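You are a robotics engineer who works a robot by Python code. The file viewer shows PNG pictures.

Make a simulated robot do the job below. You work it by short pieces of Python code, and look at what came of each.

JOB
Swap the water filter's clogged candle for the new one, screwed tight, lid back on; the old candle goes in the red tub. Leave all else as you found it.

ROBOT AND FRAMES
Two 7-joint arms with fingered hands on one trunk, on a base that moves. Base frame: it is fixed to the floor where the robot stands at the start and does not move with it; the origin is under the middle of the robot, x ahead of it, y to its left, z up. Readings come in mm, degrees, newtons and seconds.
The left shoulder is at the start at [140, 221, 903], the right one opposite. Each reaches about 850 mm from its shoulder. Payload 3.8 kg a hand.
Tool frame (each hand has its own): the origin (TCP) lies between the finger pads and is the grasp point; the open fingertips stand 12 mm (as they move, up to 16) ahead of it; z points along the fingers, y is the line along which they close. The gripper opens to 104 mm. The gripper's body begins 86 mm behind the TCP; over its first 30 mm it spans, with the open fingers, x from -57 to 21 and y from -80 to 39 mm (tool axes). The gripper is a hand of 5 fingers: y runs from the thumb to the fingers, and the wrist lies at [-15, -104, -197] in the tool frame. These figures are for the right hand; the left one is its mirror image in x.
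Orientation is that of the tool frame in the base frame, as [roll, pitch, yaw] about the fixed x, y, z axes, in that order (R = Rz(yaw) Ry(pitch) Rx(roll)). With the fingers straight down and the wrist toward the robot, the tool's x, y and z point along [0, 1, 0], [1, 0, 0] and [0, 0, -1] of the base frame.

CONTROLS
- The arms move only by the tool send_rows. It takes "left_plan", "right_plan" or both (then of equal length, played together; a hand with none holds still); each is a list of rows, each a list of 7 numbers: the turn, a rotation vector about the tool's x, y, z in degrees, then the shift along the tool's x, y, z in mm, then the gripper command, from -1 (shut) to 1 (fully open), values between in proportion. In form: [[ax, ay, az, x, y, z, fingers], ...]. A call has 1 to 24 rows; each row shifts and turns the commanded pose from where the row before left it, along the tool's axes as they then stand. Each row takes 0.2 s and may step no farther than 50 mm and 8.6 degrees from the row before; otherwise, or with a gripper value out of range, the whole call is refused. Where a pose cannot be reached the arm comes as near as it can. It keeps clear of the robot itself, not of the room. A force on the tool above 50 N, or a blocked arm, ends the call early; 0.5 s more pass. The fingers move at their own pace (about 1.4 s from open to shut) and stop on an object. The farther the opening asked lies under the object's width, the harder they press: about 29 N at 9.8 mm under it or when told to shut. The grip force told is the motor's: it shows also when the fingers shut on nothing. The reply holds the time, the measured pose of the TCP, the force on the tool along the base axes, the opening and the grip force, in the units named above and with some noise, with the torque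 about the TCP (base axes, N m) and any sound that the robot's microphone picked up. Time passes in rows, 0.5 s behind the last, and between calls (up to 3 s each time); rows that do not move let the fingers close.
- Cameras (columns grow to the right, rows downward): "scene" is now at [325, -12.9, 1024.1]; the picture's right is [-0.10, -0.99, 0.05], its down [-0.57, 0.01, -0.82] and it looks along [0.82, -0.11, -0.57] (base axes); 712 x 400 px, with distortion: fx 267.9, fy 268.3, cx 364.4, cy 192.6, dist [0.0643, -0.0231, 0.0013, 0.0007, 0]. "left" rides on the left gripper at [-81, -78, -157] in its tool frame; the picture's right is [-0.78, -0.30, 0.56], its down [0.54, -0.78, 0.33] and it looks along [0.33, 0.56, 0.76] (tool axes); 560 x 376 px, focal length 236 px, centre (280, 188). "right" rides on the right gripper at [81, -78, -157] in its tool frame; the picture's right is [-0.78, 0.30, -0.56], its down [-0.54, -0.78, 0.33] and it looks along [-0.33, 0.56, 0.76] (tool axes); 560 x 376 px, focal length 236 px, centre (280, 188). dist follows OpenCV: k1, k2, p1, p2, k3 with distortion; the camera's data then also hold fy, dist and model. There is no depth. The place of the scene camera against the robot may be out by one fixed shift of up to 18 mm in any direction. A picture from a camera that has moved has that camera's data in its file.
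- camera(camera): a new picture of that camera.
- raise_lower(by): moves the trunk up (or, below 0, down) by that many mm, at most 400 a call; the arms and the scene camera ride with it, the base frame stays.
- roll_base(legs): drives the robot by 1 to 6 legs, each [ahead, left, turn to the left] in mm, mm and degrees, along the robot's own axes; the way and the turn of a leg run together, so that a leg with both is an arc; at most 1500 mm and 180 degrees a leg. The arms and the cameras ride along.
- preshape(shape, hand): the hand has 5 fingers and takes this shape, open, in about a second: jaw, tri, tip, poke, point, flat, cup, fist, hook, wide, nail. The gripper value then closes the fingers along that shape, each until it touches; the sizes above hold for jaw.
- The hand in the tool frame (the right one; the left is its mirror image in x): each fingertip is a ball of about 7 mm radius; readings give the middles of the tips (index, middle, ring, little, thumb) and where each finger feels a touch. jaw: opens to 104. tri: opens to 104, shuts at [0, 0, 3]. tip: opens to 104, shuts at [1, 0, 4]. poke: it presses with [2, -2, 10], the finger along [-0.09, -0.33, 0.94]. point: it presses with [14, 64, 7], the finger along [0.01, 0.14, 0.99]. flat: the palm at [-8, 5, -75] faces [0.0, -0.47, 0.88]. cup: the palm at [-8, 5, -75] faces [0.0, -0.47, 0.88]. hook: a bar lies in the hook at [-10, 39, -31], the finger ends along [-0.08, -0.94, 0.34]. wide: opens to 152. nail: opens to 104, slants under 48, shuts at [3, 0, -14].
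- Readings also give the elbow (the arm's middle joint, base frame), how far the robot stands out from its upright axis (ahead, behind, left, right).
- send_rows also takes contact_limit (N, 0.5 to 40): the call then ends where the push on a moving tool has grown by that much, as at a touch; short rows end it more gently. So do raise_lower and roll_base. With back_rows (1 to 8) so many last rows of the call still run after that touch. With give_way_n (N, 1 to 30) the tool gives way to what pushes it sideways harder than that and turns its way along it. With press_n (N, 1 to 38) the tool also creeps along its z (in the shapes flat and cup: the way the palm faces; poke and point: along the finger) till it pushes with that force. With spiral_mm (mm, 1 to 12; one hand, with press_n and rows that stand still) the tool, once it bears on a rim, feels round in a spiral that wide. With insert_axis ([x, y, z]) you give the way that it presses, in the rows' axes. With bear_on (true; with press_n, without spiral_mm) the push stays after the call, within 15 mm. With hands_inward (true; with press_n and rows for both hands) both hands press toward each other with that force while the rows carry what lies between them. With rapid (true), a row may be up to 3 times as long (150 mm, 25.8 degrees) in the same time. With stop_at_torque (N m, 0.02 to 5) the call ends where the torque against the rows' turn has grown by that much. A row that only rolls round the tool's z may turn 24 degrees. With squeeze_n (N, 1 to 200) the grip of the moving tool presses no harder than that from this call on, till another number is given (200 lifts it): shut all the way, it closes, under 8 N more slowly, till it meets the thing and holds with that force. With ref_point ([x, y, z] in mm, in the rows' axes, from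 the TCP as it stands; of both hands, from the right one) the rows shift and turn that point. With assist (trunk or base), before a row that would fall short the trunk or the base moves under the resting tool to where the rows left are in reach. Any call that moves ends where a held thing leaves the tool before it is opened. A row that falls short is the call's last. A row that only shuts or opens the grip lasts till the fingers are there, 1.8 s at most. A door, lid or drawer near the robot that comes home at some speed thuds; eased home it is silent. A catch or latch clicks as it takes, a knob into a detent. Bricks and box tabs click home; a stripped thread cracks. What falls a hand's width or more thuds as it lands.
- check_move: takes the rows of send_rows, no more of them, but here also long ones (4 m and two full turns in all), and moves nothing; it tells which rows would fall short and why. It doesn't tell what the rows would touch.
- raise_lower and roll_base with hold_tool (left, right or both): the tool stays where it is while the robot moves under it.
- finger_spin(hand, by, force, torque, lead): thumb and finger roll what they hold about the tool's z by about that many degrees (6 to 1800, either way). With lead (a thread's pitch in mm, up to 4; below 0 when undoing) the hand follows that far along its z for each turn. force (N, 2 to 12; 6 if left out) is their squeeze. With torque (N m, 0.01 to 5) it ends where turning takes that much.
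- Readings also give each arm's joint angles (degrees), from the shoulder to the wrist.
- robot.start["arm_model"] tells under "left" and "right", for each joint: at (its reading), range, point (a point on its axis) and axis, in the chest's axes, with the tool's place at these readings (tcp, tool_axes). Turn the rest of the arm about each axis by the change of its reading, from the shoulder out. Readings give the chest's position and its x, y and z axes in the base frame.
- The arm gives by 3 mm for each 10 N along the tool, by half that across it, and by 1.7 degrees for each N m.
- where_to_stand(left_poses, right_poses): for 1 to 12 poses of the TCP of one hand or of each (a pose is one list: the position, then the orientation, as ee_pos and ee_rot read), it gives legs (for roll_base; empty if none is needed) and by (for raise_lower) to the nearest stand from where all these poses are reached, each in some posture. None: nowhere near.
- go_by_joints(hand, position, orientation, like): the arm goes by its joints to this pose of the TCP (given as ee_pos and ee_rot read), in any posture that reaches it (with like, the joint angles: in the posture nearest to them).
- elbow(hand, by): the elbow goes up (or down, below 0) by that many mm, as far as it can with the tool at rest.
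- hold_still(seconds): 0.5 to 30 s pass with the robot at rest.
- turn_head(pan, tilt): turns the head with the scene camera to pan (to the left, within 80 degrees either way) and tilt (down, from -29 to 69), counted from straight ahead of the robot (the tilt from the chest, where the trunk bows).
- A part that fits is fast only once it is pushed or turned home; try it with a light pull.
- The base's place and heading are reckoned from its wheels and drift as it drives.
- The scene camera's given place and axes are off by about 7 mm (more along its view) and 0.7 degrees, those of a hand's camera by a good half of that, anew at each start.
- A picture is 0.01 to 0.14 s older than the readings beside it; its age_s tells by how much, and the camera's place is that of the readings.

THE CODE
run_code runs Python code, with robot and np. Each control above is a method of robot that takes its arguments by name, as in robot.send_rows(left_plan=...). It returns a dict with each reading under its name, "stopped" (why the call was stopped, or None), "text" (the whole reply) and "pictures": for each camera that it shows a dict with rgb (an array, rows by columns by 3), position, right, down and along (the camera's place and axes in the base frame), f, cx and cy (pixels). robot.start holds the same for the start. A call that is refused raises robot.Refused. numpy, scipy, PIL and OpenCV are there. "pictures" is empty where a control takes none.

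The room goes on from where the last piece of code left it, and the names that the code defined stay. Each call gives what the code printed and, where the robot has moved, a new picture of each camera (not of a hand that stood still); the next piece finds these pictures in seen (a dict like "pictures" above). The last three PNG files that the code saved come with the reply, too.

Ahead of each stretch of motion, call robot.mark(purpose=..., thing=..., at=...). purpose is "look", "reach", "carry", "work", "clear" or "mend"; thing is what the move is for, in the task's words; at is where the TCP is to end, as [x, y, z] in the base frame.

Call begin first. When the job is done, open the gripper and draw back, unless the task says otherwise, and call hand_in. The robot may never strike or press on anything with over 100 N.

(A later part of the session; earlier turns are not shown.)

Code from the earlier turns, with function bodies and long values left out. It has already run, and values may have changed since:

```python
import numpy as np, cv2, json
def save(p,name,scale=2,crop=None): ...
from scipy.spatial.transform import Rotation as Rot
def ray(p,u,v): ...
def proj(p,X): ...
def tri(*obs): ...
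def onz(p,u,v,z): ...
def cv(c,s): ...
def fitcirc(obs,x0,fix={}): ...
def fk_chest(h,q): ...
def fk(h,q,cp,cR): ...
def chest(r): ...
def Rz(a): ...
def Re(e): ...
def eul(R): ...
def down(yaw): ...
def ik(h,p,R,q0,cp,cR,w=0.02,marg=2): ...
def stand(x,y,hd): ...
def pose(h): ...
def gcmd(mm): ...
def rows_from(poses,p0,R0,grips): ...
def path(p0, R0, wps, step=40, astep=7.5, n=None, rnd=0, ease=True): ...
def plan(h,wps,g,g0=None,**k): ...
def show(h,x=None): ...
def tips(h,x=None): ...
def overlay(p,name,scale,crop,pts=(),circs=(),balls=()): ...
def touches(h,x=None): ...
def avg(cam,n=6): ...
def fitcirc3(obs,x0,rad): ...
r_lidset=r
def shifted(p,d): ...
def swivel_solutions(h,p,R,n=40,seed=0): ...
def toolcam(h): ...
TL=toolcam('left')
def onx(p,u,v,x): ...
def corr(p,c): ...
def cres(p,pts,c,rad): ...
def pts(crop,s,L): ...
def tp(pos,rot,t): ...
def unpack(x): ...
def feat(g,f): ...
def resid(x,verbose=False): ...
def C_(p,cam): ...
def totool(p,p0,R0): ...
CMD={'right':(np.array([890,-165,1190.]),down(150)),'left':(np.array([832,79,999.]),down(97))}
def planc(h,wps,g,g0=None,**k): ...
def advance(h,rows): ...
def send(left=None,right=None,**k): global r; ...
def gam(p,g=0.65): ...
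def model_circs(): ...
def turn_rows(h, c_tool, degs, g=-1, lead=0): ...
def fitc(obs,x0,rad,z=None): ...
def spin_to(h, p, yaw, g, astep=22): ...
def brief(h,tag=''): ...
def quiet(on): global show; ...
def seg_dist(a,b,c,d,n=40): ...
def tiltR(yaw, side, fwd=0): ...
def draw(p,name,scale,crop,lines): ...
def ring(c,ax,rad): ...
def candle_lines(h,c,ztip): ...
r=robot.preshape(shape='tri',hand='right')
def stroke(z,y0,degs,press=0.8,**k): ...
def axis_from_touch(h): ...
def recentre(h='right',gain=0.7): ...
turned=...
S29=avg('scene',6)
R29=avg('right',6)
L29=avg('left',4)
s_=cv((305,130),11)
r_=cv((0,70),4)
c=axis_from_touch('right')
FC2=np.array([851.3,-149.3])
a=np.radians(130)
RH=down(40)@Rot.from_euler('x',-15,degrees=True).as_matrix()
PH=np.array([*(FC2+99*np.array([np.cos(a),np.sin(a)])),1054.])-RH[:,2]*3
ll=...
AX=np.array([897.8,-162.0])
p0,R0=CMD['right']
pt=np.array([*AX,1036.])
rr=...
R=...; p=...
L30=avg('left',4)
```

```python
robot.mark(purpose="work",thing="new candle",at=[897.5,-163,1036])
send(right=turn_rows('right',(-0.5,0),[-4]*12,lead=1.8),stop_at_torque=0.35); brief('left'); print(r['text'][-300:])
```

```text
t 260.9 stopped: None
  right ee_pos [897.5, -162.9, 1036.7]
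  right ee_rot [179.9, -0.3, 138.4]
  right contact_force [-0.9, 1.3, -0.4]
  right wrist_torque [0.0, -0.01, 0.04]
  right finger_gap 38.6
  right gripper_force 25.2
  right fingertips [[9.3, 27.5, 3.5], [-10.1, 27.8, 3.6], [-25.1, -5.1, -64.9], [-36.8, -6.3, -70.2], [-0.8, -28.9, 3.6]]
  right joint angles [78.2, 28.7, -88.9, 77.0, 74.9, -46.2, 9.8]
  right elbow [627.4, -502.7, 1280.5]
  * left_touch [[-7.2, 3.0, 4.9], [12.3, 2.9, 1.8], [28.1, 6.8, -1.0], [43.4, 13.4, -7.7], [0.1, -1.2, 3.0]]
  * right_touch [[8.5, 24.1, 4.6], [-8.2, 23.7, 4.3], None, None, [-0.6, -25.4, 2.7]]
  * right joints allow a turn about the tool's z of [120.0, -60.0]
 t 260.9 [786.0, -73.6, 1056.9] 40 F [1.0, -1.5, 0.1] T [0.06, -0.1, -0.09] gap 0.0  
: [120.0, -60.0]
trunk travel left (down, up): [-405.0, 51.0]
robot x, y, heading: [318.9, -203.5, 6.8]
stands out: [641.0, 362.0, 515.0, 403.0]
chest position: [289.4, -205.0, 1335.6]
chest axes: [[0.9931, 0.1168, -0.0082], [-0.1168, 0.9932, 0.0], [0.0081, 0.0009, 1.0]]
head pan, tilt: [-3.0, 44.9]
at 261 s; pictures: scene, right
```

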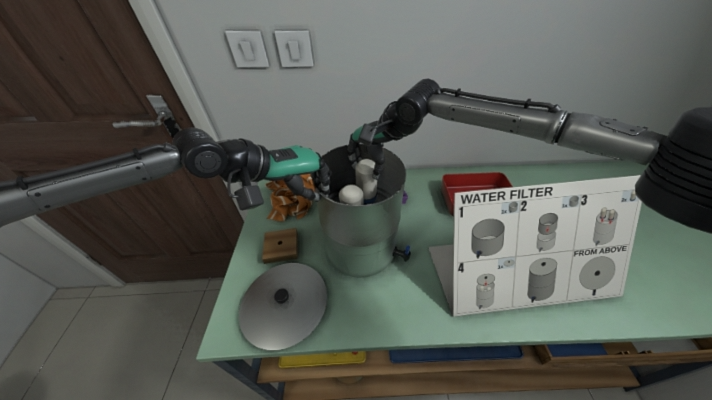

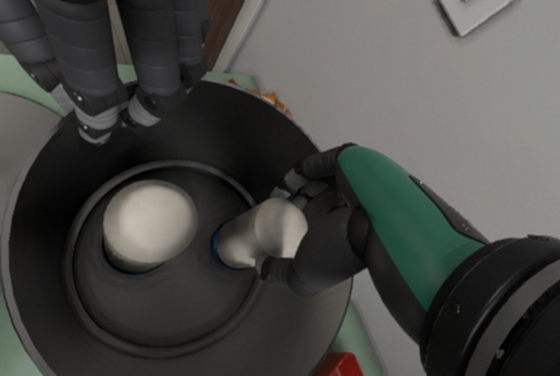

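```python
turned+=48
AX=CMD['right'][0][:2].copy(); print(AX)
quiet(True)
for i in range(9):
    z=1036.0-0.2*i
    stroke(z,190,(6,10,10,10,10,8),press=0.3,stop_at_torque=0.25); turned+=54
    brief('right','%d %d'%(i,turned)); print('      left F',r['left_contact_force'],'c',axis_from_touch('right'))
    if r['stopped'] or r['right_wrist_torque'][2]>0.15: break
quiet(False); show('right'); print(r['text'][-300:])
```

```text
[ 897.9 -161.6]
0 749 t 265.4 [897.4, -163.0, 1036.7] 136 F [0.4, 1.1, -0.3] T [0.03, -0.05, 0.02] gap 38.8  
      left F [0.3, -2.1, 0.6] c [0.7 0.3]
1 803 t 270.3 [896.2, -161.9, 1036.3] 136 F [-1.7, 1.8, 0.8] T [0.01, -0.01, 0.02] gap 37.9  
      left F [1.8, -0.6, -0.1] c [-1.8 -0. ]
2 857 t 275.3 [897.0, -162.1, 1036.9] 136 F [-3.3, 4.1, -0.6] T [-0.01, 0.05, 0.08] gap 40.3  
      left F [2.2, -2.5, -0.8] c [-2.3  2.6]
3 911 t 280.9 [895.9, -159.4, 1036.4] 136 F [-2.9, 5.2, 0.9] T [-0.04, 0.05, 0.05] gap 39.4  
      left F [2.5, -2.8, -1.0] c [-3.  2.]
4 965 t 286.5 [896.5, -160.9, 1034.6] 136 F [-4.0, 2.0, -1.0] T [0.01, 0.06, 0.08] gap 39.9  
      left F [0.8, -2.3, -0.4] c [-1.8  2. ]
5 1019 t 291.7 [894.6, -159.7, 1034.7] 136 F [-3.6, 4.7, 0.2] T [0.08, -0.06, 0.06] gap 40.8  
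      left F [3.0, -2.7, 0.4] c [-4.4  4.8]
6 1073 t 297.8 [894.0, -159.7, 1036.1] 136 F [-3.5, 4.8, 0.4] T [-0.03, 0.05, 0.08] gap 41.5  
      left F [3.2, -3.2, -0.2] c [-4.7  5. ]
7 1127 t 303.6 [892.7, -160.1, 1034.6] 138 F [-0.1, 1.5, 1.3] T [-0.03, 0.03, 0.18] gap 39.8 stopped in row 12 (right hand): the torque grew by the amoun 
      left F [1.1, -0.5, 1.2] c [-4.6  3.7]
t 303.6 stopped: stopped in row 12 (right hand): the torque grew by the amount asked; the commanded pose is now the measured one
  right ee_pos [892.7, -160.1, 1034.6]
  right ee_rot [179.7, -0.5, 138.1]
  right contact_force [-0.1, 1.5, 1.3]
  right wrist_torque [-0.03, 0.03, 0.18]
  right finger_gap 39.8
  right gripper_force 24.7
  right fingertips [[9.9, 29.5, 3.4], [-8.1, 33.0, 3.4], [-25.2, -3.9, -66.1], [-36.4, -5.8, -70.6], [-1.8, -24.7, 3.1]]
  right joint angles [88.3, 27.7, -104.0, 77.8, 83.5, -38.3, 13.4]
  right elbow [637.1, -499.0, 1314.2]
  * left_touch [[-5.9, 2.2, 2.9], [11.8, 1.0, 1.7], [28.5, 5.8, -2.7], [44.2, 12.2, -7.4], [-0.4, -1.9, 4.1]]
  * right_touch [[7.9, 25.6, 3.5], [-7.8, 28.9, 4.7], None, None, [-2.0, -21.5, 3.1]]
  * right joints allow a turn about the tool's z of [120.0, -60.0]
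  * stopped in row 12 (right hand) the torque grew by the amount asked; the commanded pose is now the measured one
 [639.0, 362.0, 515.0, 406.0]
chest position: [289.6, -205.8, 1334.1]
chest axes: [[0.9931, 0.1167, -0.0085], [-0.1167, 0.9932, 0.0001], [0.0085, 0.0009, 1.0]]
head pan, tilt: [-3.0, 44.9]
stopped in row 12 (right hand): the torque grew by the amount asked; the commanded pose is now the measured one
at 304 s; pictures: scene, right
```

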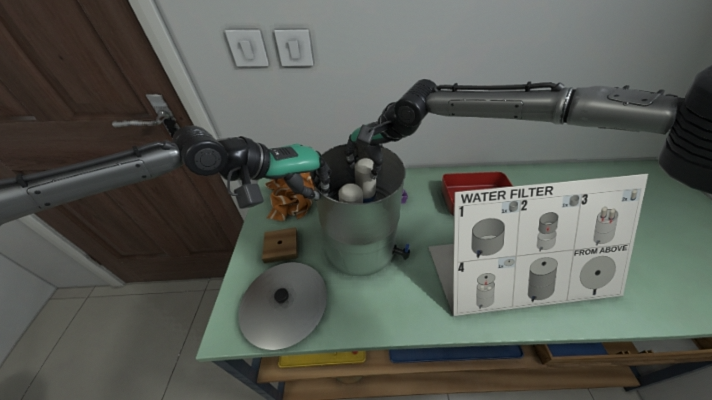

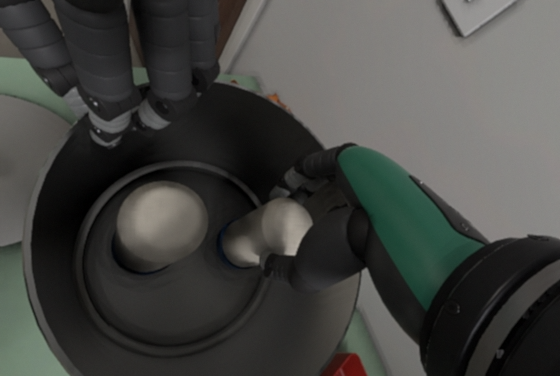

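```python
AX=np.array([895.5,-158.0])
rows=[[0,0,0,0,0,0,gcmd(62)]]+spin_to('right',np.array([*AX,1034.5]),174,gcmd(62),astep=15)+[[0,0,0,0,0,0,-1]]
send(right=rows,squeeze_n=29); brief('left'); print(axis_from_touch('right'))
S31=avg('scene',4); R31=avg('right',3)
send(right=turn_rows('right',(-0.5,0),[-2]*18,lead=1.8),stop_at_torque=0.4); brief('left'); print(r['text'][-250:])
```

```text
t 307.7 stopped: None
  right ee_pos [895.3, -159.3, 1034.9]
  right ee_rot [-179.8, -0.5, 173.9]
  right contact_force [-2.8, 1.7, 0.0]
  right wrist_torque [-0.05, -0.01, 0.0]
  right finger_gap 36.3
  right gripper_force 28.6
  right fingertips [[10.0, 24.4, 4.0], [-9.8, 26.8, 4.1], [-24.9, -6.2, -62.9], [-36.0, -8.2, -68.0], [0.6, -30.9, 3.5]]
  right joint angles [79.0, 19.7, -87.4, 54.6, 110.7, -57.5, -52.3]
  right elbow [642.4, -456.5, 1276.3]
  * left_touch [[-6.4, 2.3, 3.5], [12.1, 1.1, 1.6], [28.5, 5.7, -2.3], [45.5, 11.6, -7.4], [0.9, -1.8, 4.2]]
  * right_touch [[7.9, 20.2, 4.5], [-8.2, 22.7, 3.9], None, None, [-0.4, -26.9, 3.1]]
  * right joints allow a turn about the tool's z of [150.0, -20.0]
 t 307.7 [788.0, -74.7, 1056.9] 40 F [1.5, -2.4, -0.6] T [0.06, 0.0, -0.2] gap 0.0  
[-3.9 -2. ]
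t 310.4 stopped: stopped in row 7 (right hand): the torque grew by the amount asked; the commanded pose is now the measured one
  right ee_pos [894.4, -156.2, 1033.8]
  right ee_rot [-179.8, -0.3, 163.5]
  right contact_force [-1.2, 0.4, -0.5]
  right wrist_torque [0.0, 0.02, 0.41]
  right finger_gap 34.3
  right gripper_force 29.0
  right fingertips [[9.1, 22.2, 3.9], [-8.0, 27.3, 4.9], [-24.0, -4.0, -66.0], [-37.3, -5.9, -71.1], [-1.7, -30.6, 3.4]]
  right joint angles [80.8, 23.5, -92.1, 63.1, 105.9, -49.0, -35.9]
  right elbow [636.3, -476.6, 1288.6]
  * left_touch [[-6.5, 1.6, 2.5], [11.6, 1.4, 1.9], [29.0, 5.0, -1.7], [44.9, 11.9, -5.9], [-0.2, -2.7, 4.1]]
  * right_touch [[7.3, 19.7, 4.1], [-8.4, 22.9, 4.0], None, None, [-2.8, -26.9, 3.7]]
  * right joints allow a turn about the tool's z of [140.0, -30.0]
  * stopped in row 7 (right hand) the torque grew by the amount asked; the commanded pose is now the measured one
 t 310.4 [788.3, -74.7, 1057.2] 39 F [-0.3, -0.8, 1.4] T [0.08, -0.03, -0.18] gap 0.0 stopped in row 7 (right hand): the torque grew by the amount 
0.3, -205.1, 1336.2]
chest axes: [[0.9931, 0.1169, -0.0079], [-0.1169, 0.9931, -0.0001], [0.0078, 0.001, 1.0]]
head pan, tilt: [-3.0, 44.9]
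stopped in row 7 (right hand): the torque grew by the amount asked; the commanded pose is now the measured one
at 310 s; pictures: scene, right
```

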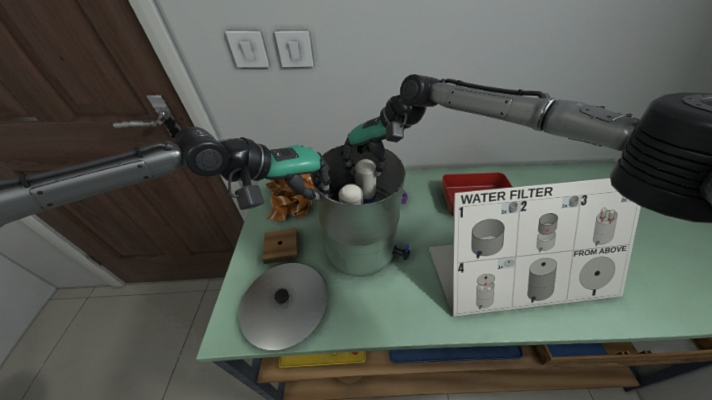

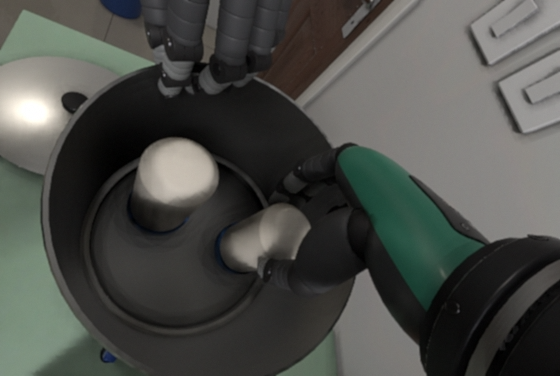

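```python
pl,Rl=CMD['left']; pr,Rr_=CMD['right']
KN=np.array([676.5,24.,0])
ll=[[0,0,0,0,0,0,gcmd(30)]]+planc('left',[(pl+[0,0,45],Rl),([725,0,1100],down(70)),([676,22,885],down(97))],gcmd(56),g0=gcmd(30),step=34,astep=7,rnd=0.6)
rr=[[0,0,0,0,0,0,gcmd(64)]]+planc('right',[(pr+[0,0,85],Rr_),([820,-400,1220],down(135))],gcmd(64),step=28,astep=7,rnd=0.6)
p,R=CMD['left']
for a_ in ll:
    p=p+R@np.array(a_[3:6]); R=R@Rot.from_rotvec(np.radians(a_[:3])).as_matrix(); print(p.round(),np.hypot(*(p[:2]-FC2)).round(),'cam',(p+R@[-81,-78,-157]).round())
print(len(ll),len(rr)); print(robot.check_move(left_plan=ll)['text']); print(robot.check_move(right_plan=rr)['text'])
```

```text
[ 787.  -71. 1057.] 101.0 cam [ 651.  -35. 1188.]
[ 787.  -71. 1070.] 101.0 cam [ 651.  -35. 1202.]
[ 785.  -68. 1097.] 105.0 cam [ 648.  -33. 1229.]
[ 774.  -56. 1101.] 122.0 cam [ 640.  -39. 1240.]
[ 761.  -41. 1101.] 141.0 cam [ 633.  -43. 1246.]
[ 748.  -26. 1101.] 161.0 cam [ 628.  -46. 1251.]
[ 735.  -12. 1100.] 180.0 cam [ 625.  -48. 1255.]
[ 724.   -0. 1091.] 196.0 cam [ 624.  -51. 1248.]
[ 716.    4. 1061.] 204.0 cam [ 620.  -54. 1218.]
[ 709.    7. 1028.] 212.0 cam [ 617.  -57. 1185.]
[701.  11. 996.] 219.0 cam [ 614.  -60. 1153.]
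[694.  14. 963.] 227.0 cam [ 612.  -63. 1120.]
[686.  17. 931.] 234.0 cam [ 610.  -65. 1088.]
[679.  21. 898.] 242.0 cam [ 609.  -67. 1055.]
[676.  22. 885.] 245.0 cam [ 608.  -68. 1042.]
15 16
every row is in reach
left fingertips at the last pose, as now bent (base frame): [[686.0, 15.0, 881.0], [684.0, 32.0, 882.0], [687.0, 50.0, 886.0], [687.0, 65.0, 897.0], [672.0, 20.0, 881.0]]
every row is in reach
right fingertips at the last pose, as now bent (base frame): [[828.0, -377.0, 1217.0], [842.0, -386.0, 1217.0], [832.0, -420.0, 1287.0], [839.0, -430.0, 1292.0], [797.0, -423.0, 1218.0]]
at 310 s; pictures: scene
```

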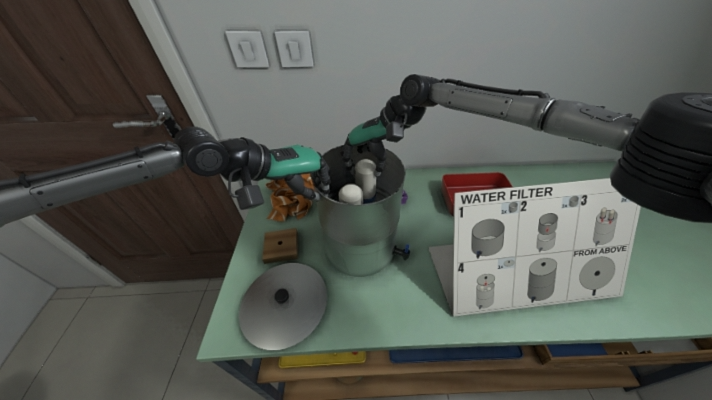

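```python
send(right=[[0,0,0,0,0,-2,-1]]*3,contact_limit=5)
if r['stopped']:
    CMD['left']=pose('left')
    pl,Rl=CMD['left']; pr,Rr_=CMD['right']
    ll=[[0,0,0,0,0,0,gcmd(30)]]+planc('left',[(pl+[0,0,48],Rl),([725,0,1102],down(70)),([676,22,885],down(97))],gcmd(56),g0=gcmd(34),step=34,astep=7,rnd=0.5)
    rr=[[0,0,0,0,0,0,gcmd(64)]]+planc('right',[(pr+[0,0,85],Rr_),([820,-400,1220],down(135))],gcmd(64),step=28,astep=7,rnd=0.6)
    robot.mark(purpose="clear",thing="new candle",at=[820,-400,1220])
    send(left=ll,right=rr)
```

```text
t 311.6 stopped: stopped in row 3 (right hand): the force on the tool changed by as much as was asked; the commanded pose now lies on the row's line, as far along as the tool got
  right ee_pos [894.9, -157.0, 1034.3]
  right ee_rot [-179.6, -0.3, 163.8]
  right contact_force [-1.3, -2.3, -0.1]
  right wrist_torque [0.0, 0.01, 0.48]
  right finger_gap 33.7
  right gripper_force 29.1
  right fingertips [[9.1, 22.2, 3.9], [-8.0, 27.3, 4.9], [-24.0, -4.0, -66.0], [-37.3, -5.9, -71.1], [-0.8, -31.9, 2.8]]
  right joint angles [80.7, 23.4, -91.7, 62.8, 105.9, -49.6, -36.5]
  right elbow [637.2, -476.6, 1289.1]
  * left_touch [[-6.0, 2.4, 2.6], [12.3, 1.8, 1.0], [29.1, 5.5, -2.1], [44.7, 11.7, -6.5], [0.2, -1.7, 4.4]]
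  * right_touch [[6.4, 19.9, 4.7], [-8.5, 23.3, 3.8], None, None, [-1.0, -26.8, 2.2]]
  * right joints allow a turn about the tool's z of [140.0, -30.0]
  * stopped in row 3 (right hand) the force on the tool changed by as much as was asked; the commanded pose now lies on the row's line, as far along as the tool got
t 316.2 stopped: None
  left ee_pos [673.8, 21.3, 887.4]
  left ee_rot [-179.7, 0.3, 97.1]
  left contact_force [-0.4, 0.5, -0.2]
  left wrist_torque [-0.04, -0.02, 0.01]
  left finger_gap 55.5
  left gripper_force 0.1
  left fingertips [[-6.5, 35.3, 4.6], [11.5, 34.8, 3.7], [28.7, 35.9, -0.1], [43.1, 37.2, -11.6], [0.2, -36.4, 2.5]]
  left joint angles [47.9, 59.9, -91.6, 118.4, 11.0, -58.8, 85.5]
  left elbow [399.1, 271.1, 1224.8]
  * left joints allow a turn about the tool's z of [50.0, -110.0]
  * right joints allow a turn about the tool's z of [180.0, -150.0]
t 316.2 stopped: None
  right ee_pos [815.8, -399.5, 1219.0]
  right ee_rot [179.6, 0.0, 134.0]
  right contact_force [0.0, 0.0, -0.4]
  right wrist_torque [-0.02, 0.02, -0.02]
  right finger_gap 64.9
  right gripper_force 0.2
  right fingertips [[9.7, 39.4, 4.5], [-9.2, 38.4, 4.2], [-24.7, -7.5, -55.1], [-36.6, -9.4, -61.9], [-0.2, -39.2, 2.8]]
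  right joint angles [100.4, 74.3, -88.5, 109.1, 97.5, -62.3, -2.1]
  right elbow [492.8, -679.7, 1357.9]
  * left joints allow a turn about the tool's z of [50.0, -110.0]
  * right joints allow a turn about the tool's z of [180.0, -150.0]
at 316 s; pictures: scene, right, left
```

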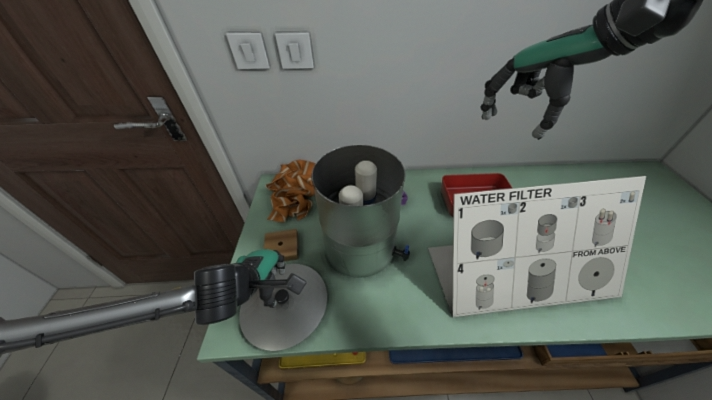

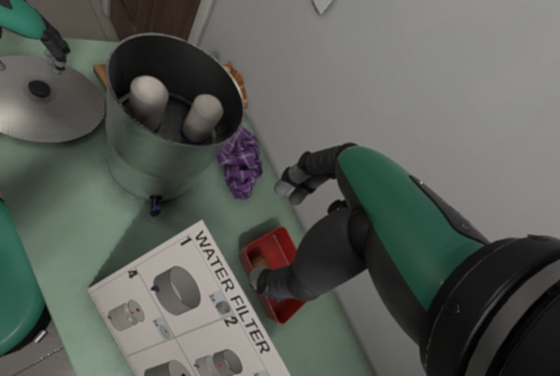

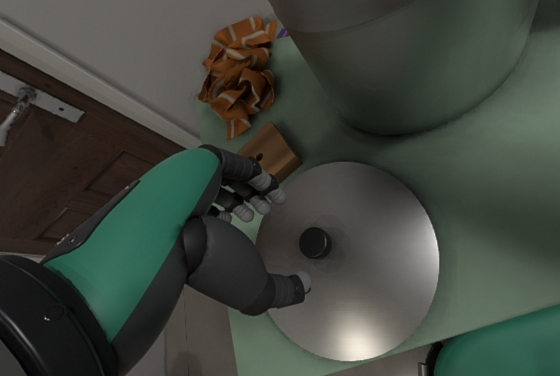

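```python
S32=avg('scene',8); R32=avg('right',8); L32=avg('left',4)
overlay(gam(C_(S32,'scene'),0.6),'s.png',8,(300,135,425,290))
overlay(gam(C_(R32,'right'),0.6),'r.png',8,(95,25,255,165))
overlay(gam(C_(L32,'left'),0.6),'l.png',6,(245,150,450,370),circs=[(676.5,23.5,825,15.5)])
```

```text
at 316 s; pictures: s.png, r.png, l.png
```

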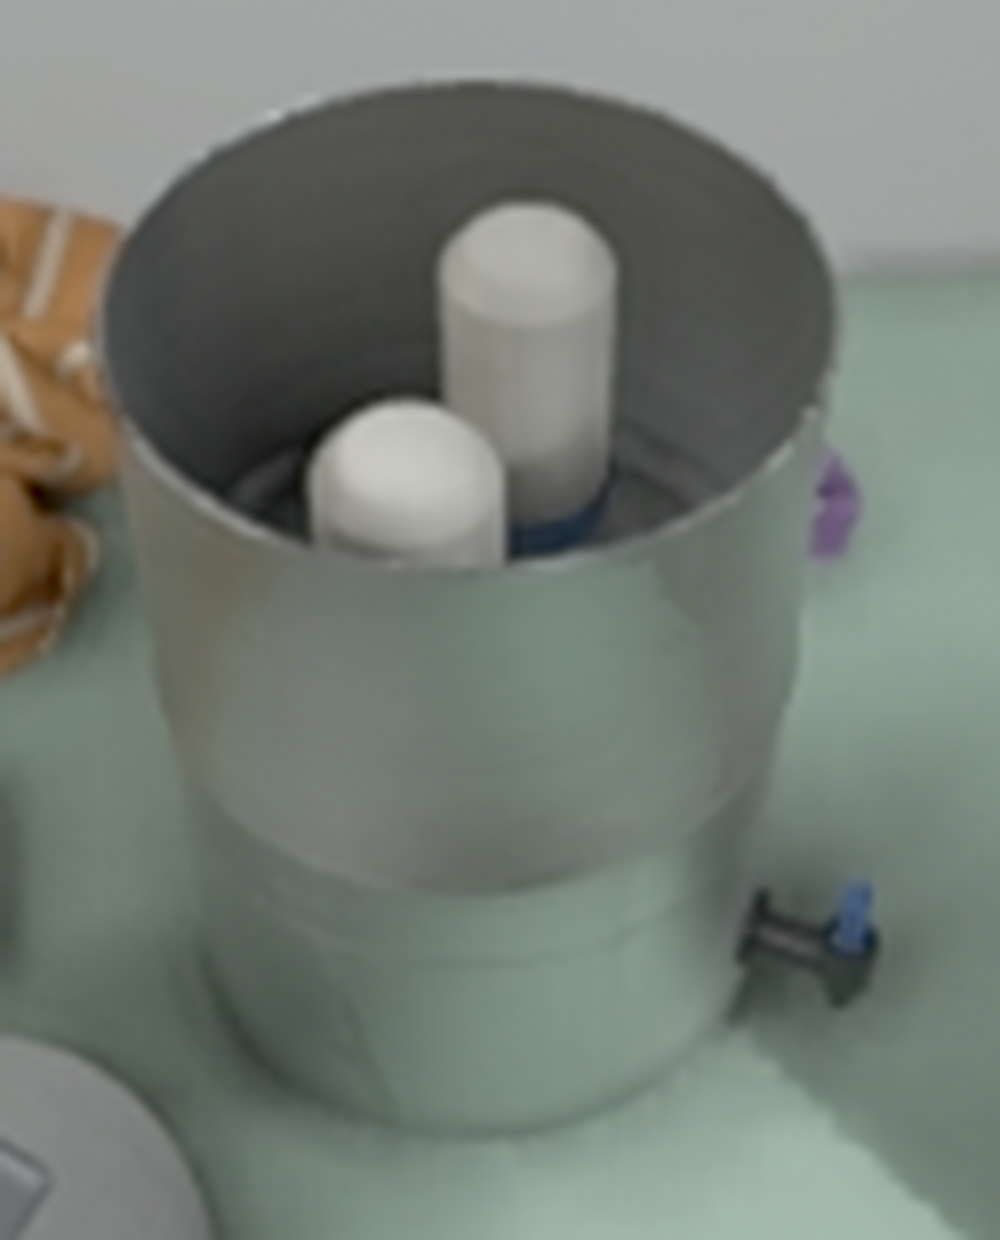

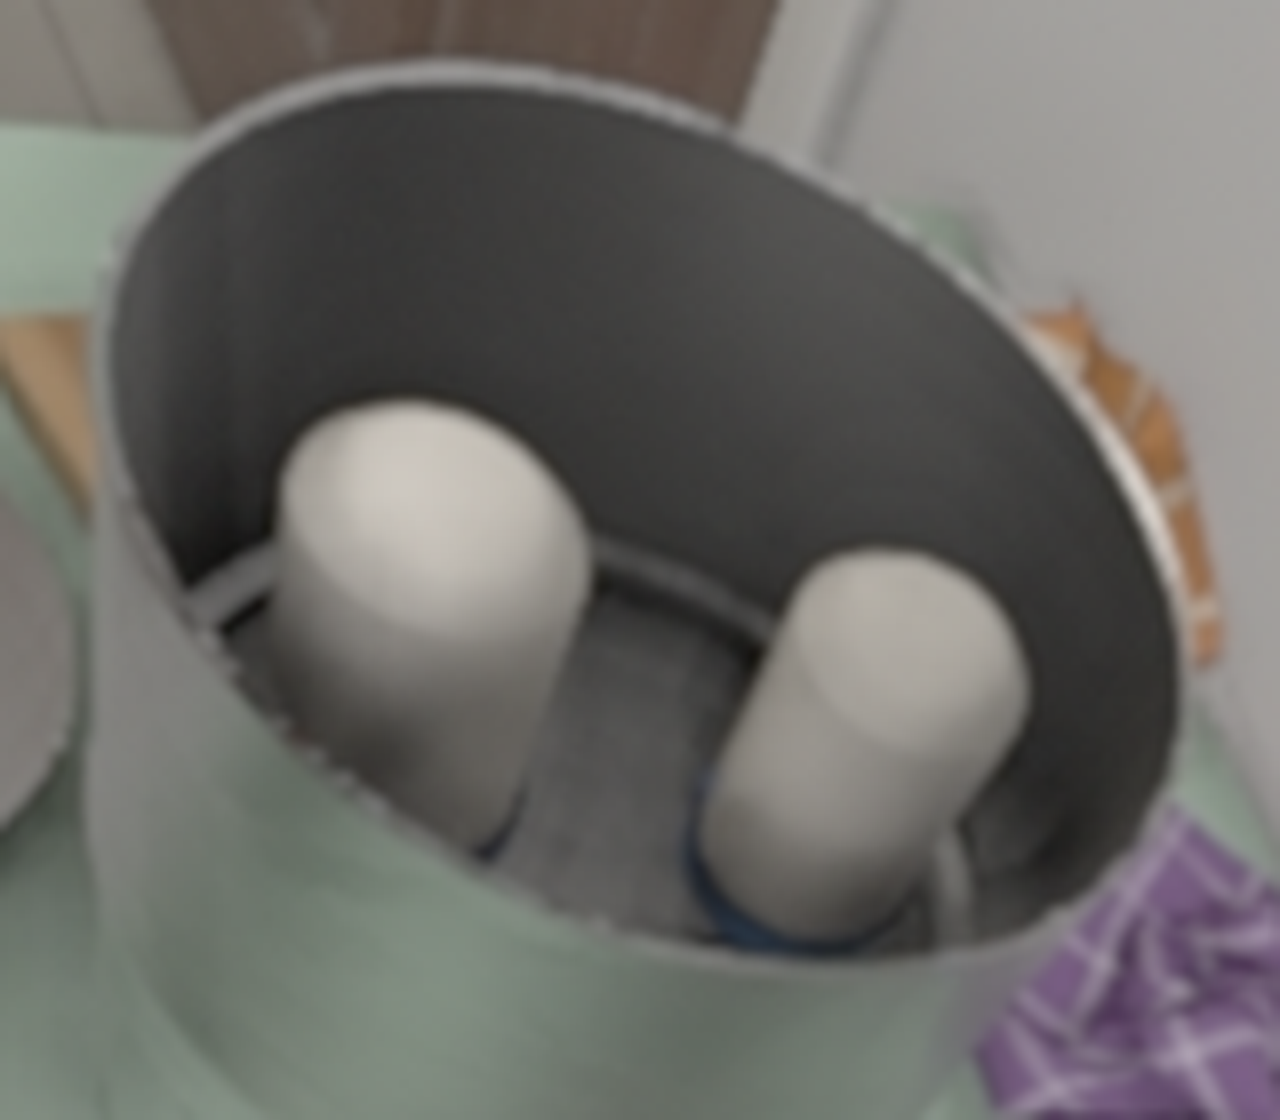

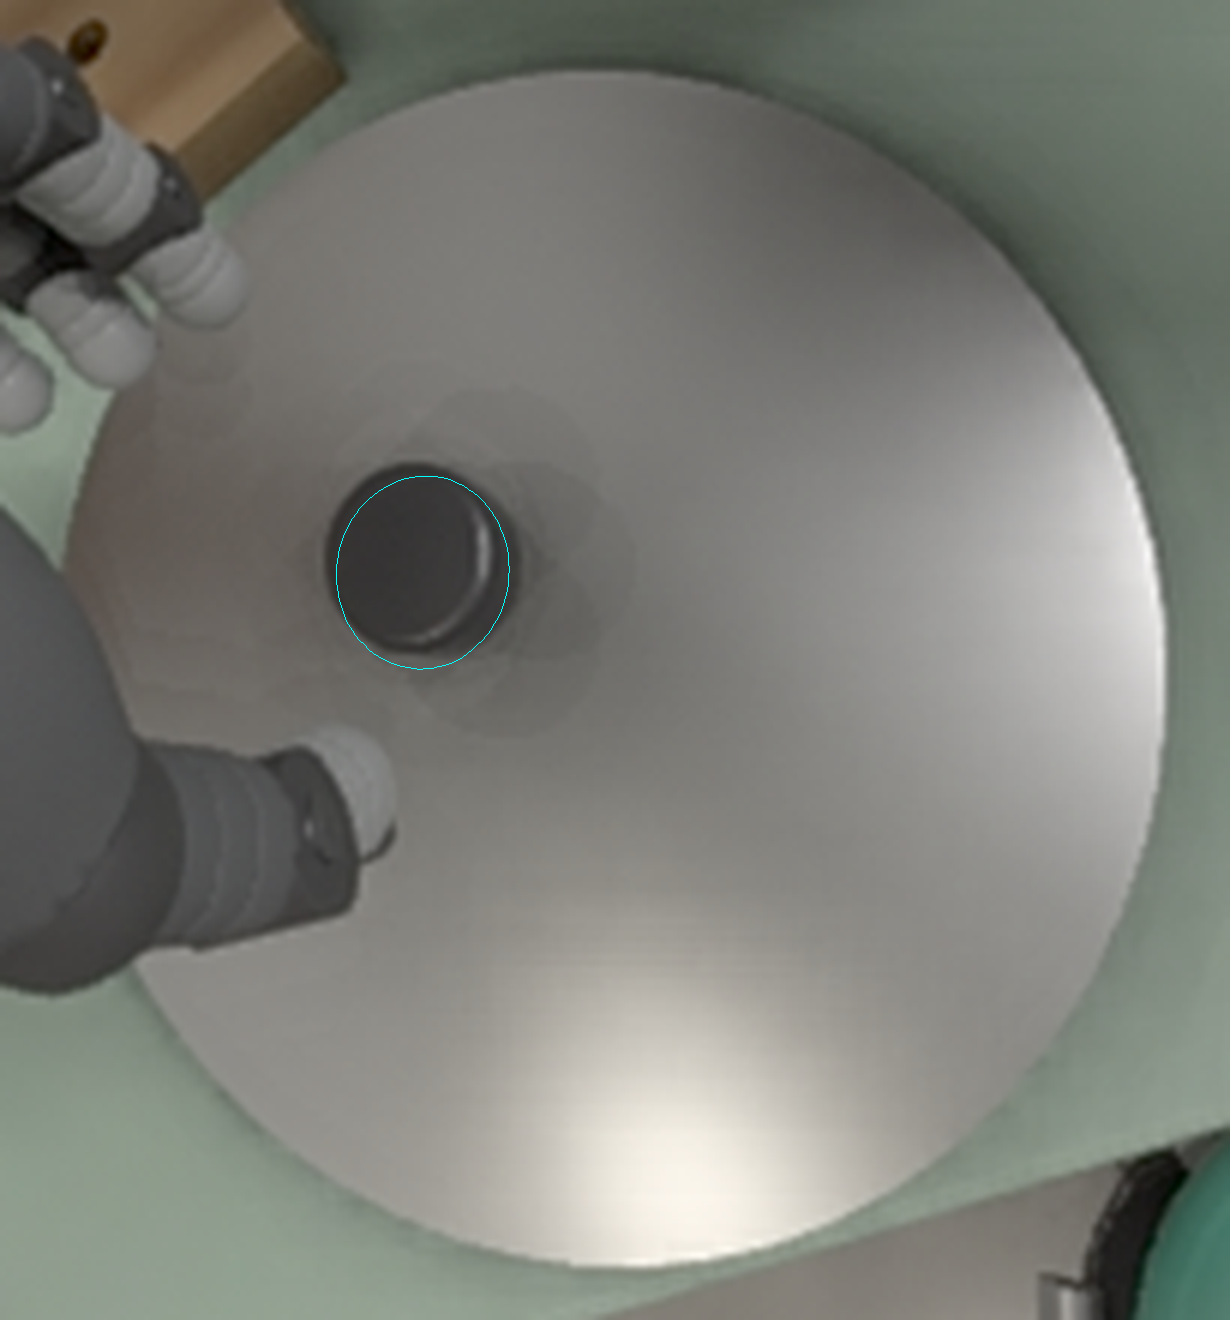

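```python
s_=cv((300,135),8); r_=cv((95,25),8); l_=cv((245,150),6)
rS=[s_(*a) for a in [(100,330),(140,222),(280,115),(490,78),(680,118),(795,205),(838,320),(790,445),(650,540),(470,572),(270,538),(150,452)]]
rR=[r_(*a) for a in [(100,350),(135,225),(270,105),(450,70),(700,118),(900,228),(1060,372),(1160,530),(1185,690),(1140,845),(1000,950),(830,968),(600,925),(350,785),(200,630),(120,480)]]
print('rim',fitc([('scene',S32,rS)],[850,-147,1068],99.9),fitc([('right',R32,rR)],[850,-147,1068],99.9),fitc([('scene',S32,rS),('right',R32,rR)],[850,-147,1068],99.9))
print('rim z fixed',fitc([('scene',S32,rS)],[850,-147,1068],99.9,z=1068.4),fitc([('right',R32,rR)],[850,-147,1068],99.9,z=1068.4))
print('tilt',fitcirc3([(C_(S32,'scene'),rS),(C_(R32,'right'),rR)],[850,-147,1068],99.9)[:2])
print('new',fitc([('scene',S32,[s_(*a) for a in [(438,272),(465,310),(528,327),(590,310),(617,268)]]),('right',R32,[r_(*a) for a in [(790,610),(805,670),(860,735),(930,762),(1000,742),(1030,690)]])],[895,-159,1042],25.6))
print('white',fitc([('scene',S32,[s_(*a) for a in [(306,485),(340,530),(405,548),(475,527),(505,480)]]),('right',R32,[r_(*a) for a in [(280,490),(310,565),(390,622),(480,642),(560,620),(592,565)]])],[805,-133,1042],25.6))
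lL=[l_(*a) for a in [(65,570),(105,410),(310,160),(450,92),(600,68),(800,112),(1000,250),(1120,440),(1167,670),(1120,920),(980,1130),(800,1237),(630,1267),(420,1220),(250,1115),(135,970)]]
print('lid',fitc([('left',L32,lL)],[677,24,795],103.3))
print('knob',[onz(C_(L32,'left'),*l_(408,556),z) for z in (822,825,828)])
print(CMD['left'][0], r_lidset['left_ee_pos'])
```

```text
rim (array([ 854.4, -147.2, 1066.9]), 0.22) (array([ 854.2, -147.7, 1069.1]), 0.34) (array([ 854.3, -147.1, 1068. ]), 0.38)
rim z fixed (array([ 852.9, -147.4, 1068.4]), 0.26) (array([ 854.3, -147.2, 1068.4]), 0.36)
tilt (array([ 854.2, -147.1, 1067.7]), array([-0.1, -0.3]))
new (array([ 898.2, -160.6, 1040.1]), 0.39)
white (array([ 809.7, -133.7, 1040.8]), 0.46)
lid (array([679.7,  25. , 789.6]), 0.33)
knob [array([680.4,  26. , 822. ]), array([679.4,  24.8, 825. ]), array([678.5,  23.5, 828. ])]
[676.  22. 885.] [673.8, 20.9, 815.4]
at 316 s; pictures: none, as the robot has not moved
```

```python
def tcp_from_cam(p,T):
    M=np.array([p['right'],p['down'],p['along']]).T; Mt=np.array([T['right'],T['down'],T['along']]).T
    R=M@Mt.T; return p['position']-R@T['position'],R
pc,Rc_=tcp_from_cam(L32,TL); print(pc,eul(Rc_))
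off=CMD['left'][0]-pc; print('cmd - actual',off)
tg=np.array([680,22.7,815.3])+off
robot.mark(purpose="reach",thing="water filter lid",at=[680,22.7,815.3])
p0,R0=CMD['left']
ps=[(np.array([*(p0[:2]+(tg[:2]-p0[:2])*0.6),tg[2]+55]),R0),(tg+[0,0,34],R0),(tg+[0,0,18],R0),(tg+[0,0,10],R0)]
send(left=rows_from(ps,p0,R0,[gcmd(52)]*4))
send(left=planc('left',[(tg,R0)],gcmd(52),step=4,ease=False),contact_limit=3)
if not r['stopped']:
    send(left=[[0,0,0,0,0,0,-1]],squeeze_n=200); print(touches('left'))
```

```text
[674.2  21.1 885.7] [-179.8    0.3   97.1]
cmd - actual [ 1.8  0.9 -0.7]
t 317.4 stopped: None
  left ee_pos [679.8, 22.6, 822.7]
  left ee_rot [-179.7, 0.3, 97.0]
  left contact_force [0.6, 0.3, -0.1]
  left wrist_torque [0.01, 0.03, 0.0]
  left finger_gap 51.6
  left gripper_force 0.1
  left fingertips [[-6.2, 32.9, 4.0], [10.5, 33.1, 4.0], [27.2, 34.0, 0.7], [41.7, 34.5, -11.9], [-0.2, -33.6, 2.6]]
  left joint angles [44.5, 54.1, -93.7, 107.4, 5.4, -53.1, 89.3]
  left elbow [410.0, 250.3, 1192.6]
  * left joints allow a turn about the tool's z of [60.0, -130.0]
t 318.4 stopped: None
  left ee_pos [681.0, 23.5, 815.2]
  left ee_rot [-179.7, 0.3, 97.0]
  left contact_force [-0.1, 0.5, 0.3]
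  left wrist_torque [0.05, -0.02, -0.05]
  left finger_gap 51.9
  left gripper_force 0.0
  left fingertips [[-6.2, 32.9, 4.0], [10.5, 33.1, 4.0], [27.2, 34.0, 0.7], [41.7, 34.5, -11.9], [-0.2, -33.6, 2.6]]
  left joint angles [43.6, 53.2, -93.7, 105.8, 4.4, -52.4, 90.0]
  left elbow [412.3, 251.6, 1186.9]
  * left joints allow a turn about the tool's z of [60.0, -140.0]
t 320.3 stopped: None
  left ee_pos [681.0, 23.8, 815.4]
  left ee_rot [-179.8, 0.3, 97.0]
  left contact_force [0.1, -0.5, -0.3]
  left wrist_torque [-0.08, -0.12, -0.01]
  left finger_gap 18.2
  left gripper_force 29.3
  left fingertips [[-7.2, 17.6, 4.6], [10.7, 15.5, 3.6], [27.9, 11.1, -0.1], [42.9, 12.5, -13.1], [0.1, -17.1, 1.5]]
  left joint angles [43.5, 53.3, -93.7, 105.8, 4.0, -52.3, 90.3]
  left elbow [410.4, 250.2, 1187.8]
  * left_mean force [-0.15, 0.18, -0.08]
  * left_touch [[-7.6, 17.7, 4.0], [9.5, 15.5, 1.1], None, None, [-0.3, -14.7, -0.3]]
  * right_mean force [0.08, -0.1, -0.1]
  * left joints allow a turn about the tool's z of [60.0, -140.0]
[[699.5  18.4 811.4]
 [695.2  35.1 814.2]
 [666.4  21.7 815.8]]
at 320 s; pictures: scene, left
```

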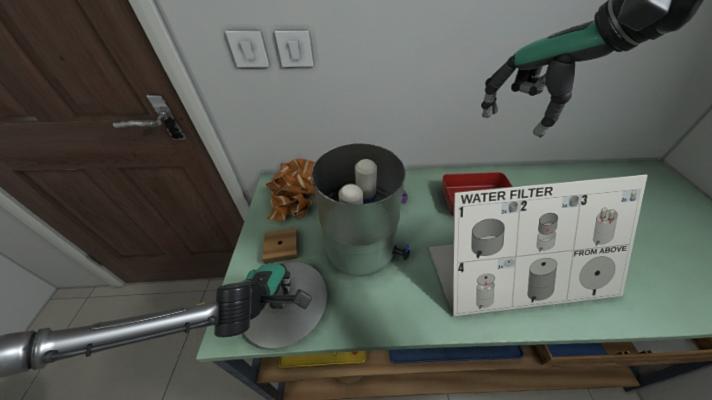

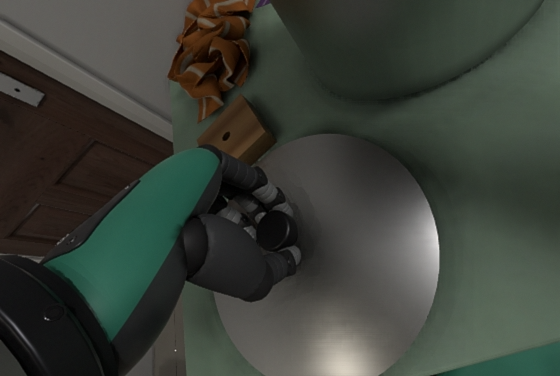

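```python
p0,R0=CMD['left']; off=p0-pose('left')[0]; print(off)
RIM=np.array([854.2,-147.2,1068.2])
tl=np.array([RIM[0],RIM[1]-1.0,1125.])+[off[0],off[1],0]
ps=[(p0+[0,0,4],R0),(p0+[0,0,14],R0)]+path(p0+[0,0,14],R0,[([p0[0],p0[1],1142],R0),([tl[0],tl[1],1138],R0),(tl,R0)],step=34,rnd=0.7)
for p,R in ps: print(p.round(),np.hypot(*(p[:2]-RIM[:2])).round(),end=' | ')
robot.mark(purpose="carry",thing="water filter lid",at=[854,-148,1094])
send(left=rows_from(ps,p0,R0,[-1]*len(ps)))
L33=avg('left',4); S33=avg('scene',6); R33=avg('right',6)
overlay(gam(C_(L33,'left'),0.6),'l.png',5,(200,120,470,376))
overlay(gam(C_(S33,'scene'),0.6),'s.png',9,(298,115,423,225))
overlay(gam(C_(R33,'right'),0.6),'r.png',7,(85,0,275,165))
```

```text
[ 0.8 -0.2 -0.8]
[682.  24. 819.] 243.0 | [682.  24. 829.] 243.0 | [682.  24. 842.] 243.0 | [682.  24. 876.] 243.0 | [682.  24. 910.] 243.0 | [682.  24. 944.] 243.0 | [682.  24. 978.] 243.0 | [ 682.   24. 1012.] 243.0 | [ 682.   24. 1046.] 243.0 | [ 682.   24. 1080.] 243.0 | [ 682.   24. 1114.] 243.0 | [ 689.   17. 1138.] 233.0 | [ 710.   -4. 1141.] 203.0 | [ 734.  -28. 1141.] 169.0 | [ 758.  -52. 1140.] 135.0 | [ 782.  -76. 1140.] 101.0 | [ 806. -100. 1139.] 67.0 | [ 831. -124. 1139.] 33.0 | [ 852. -146. 1135.] 3.0 | [ 855. -148. 1125.] 1.0 | t 324.7 stopped: None
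  left ee_pos [854.5, -147.3, 1125.8]
  left ee_rot [-179.5, 0.2, 96.9]
  left contact_force [0.9, 0.9, -1.4]
  left wrist_torque [-0.02, 0.0, 0.04]
  left finger_gap 16.5
  left gripper_force 28.7
  left fingertips [[-7.7, 18.4, 4.0], [10.8, 13.9, 2.4], [28.2, 10.4, -0.1], [42.2, 11.7, -11.8], [-1.4, -15.7, 1.4]]
  left joint angles [79.2, 21.0, -78.5, 91.2, 45.6, -83.5, 68.5]
  left elbow [570.8, 127.3, 1286.7]
  * left_touch [[-5.5, 17.2, 4.0], [10.8, 15.3, 1.2], None, None, [-2.1, -13.5, 0.1]]
  * left joints allow a turn about the tool's z of [120.0, -90.0]
at 325 s; pictures: scene, left, l.png, s.png, r.png
```

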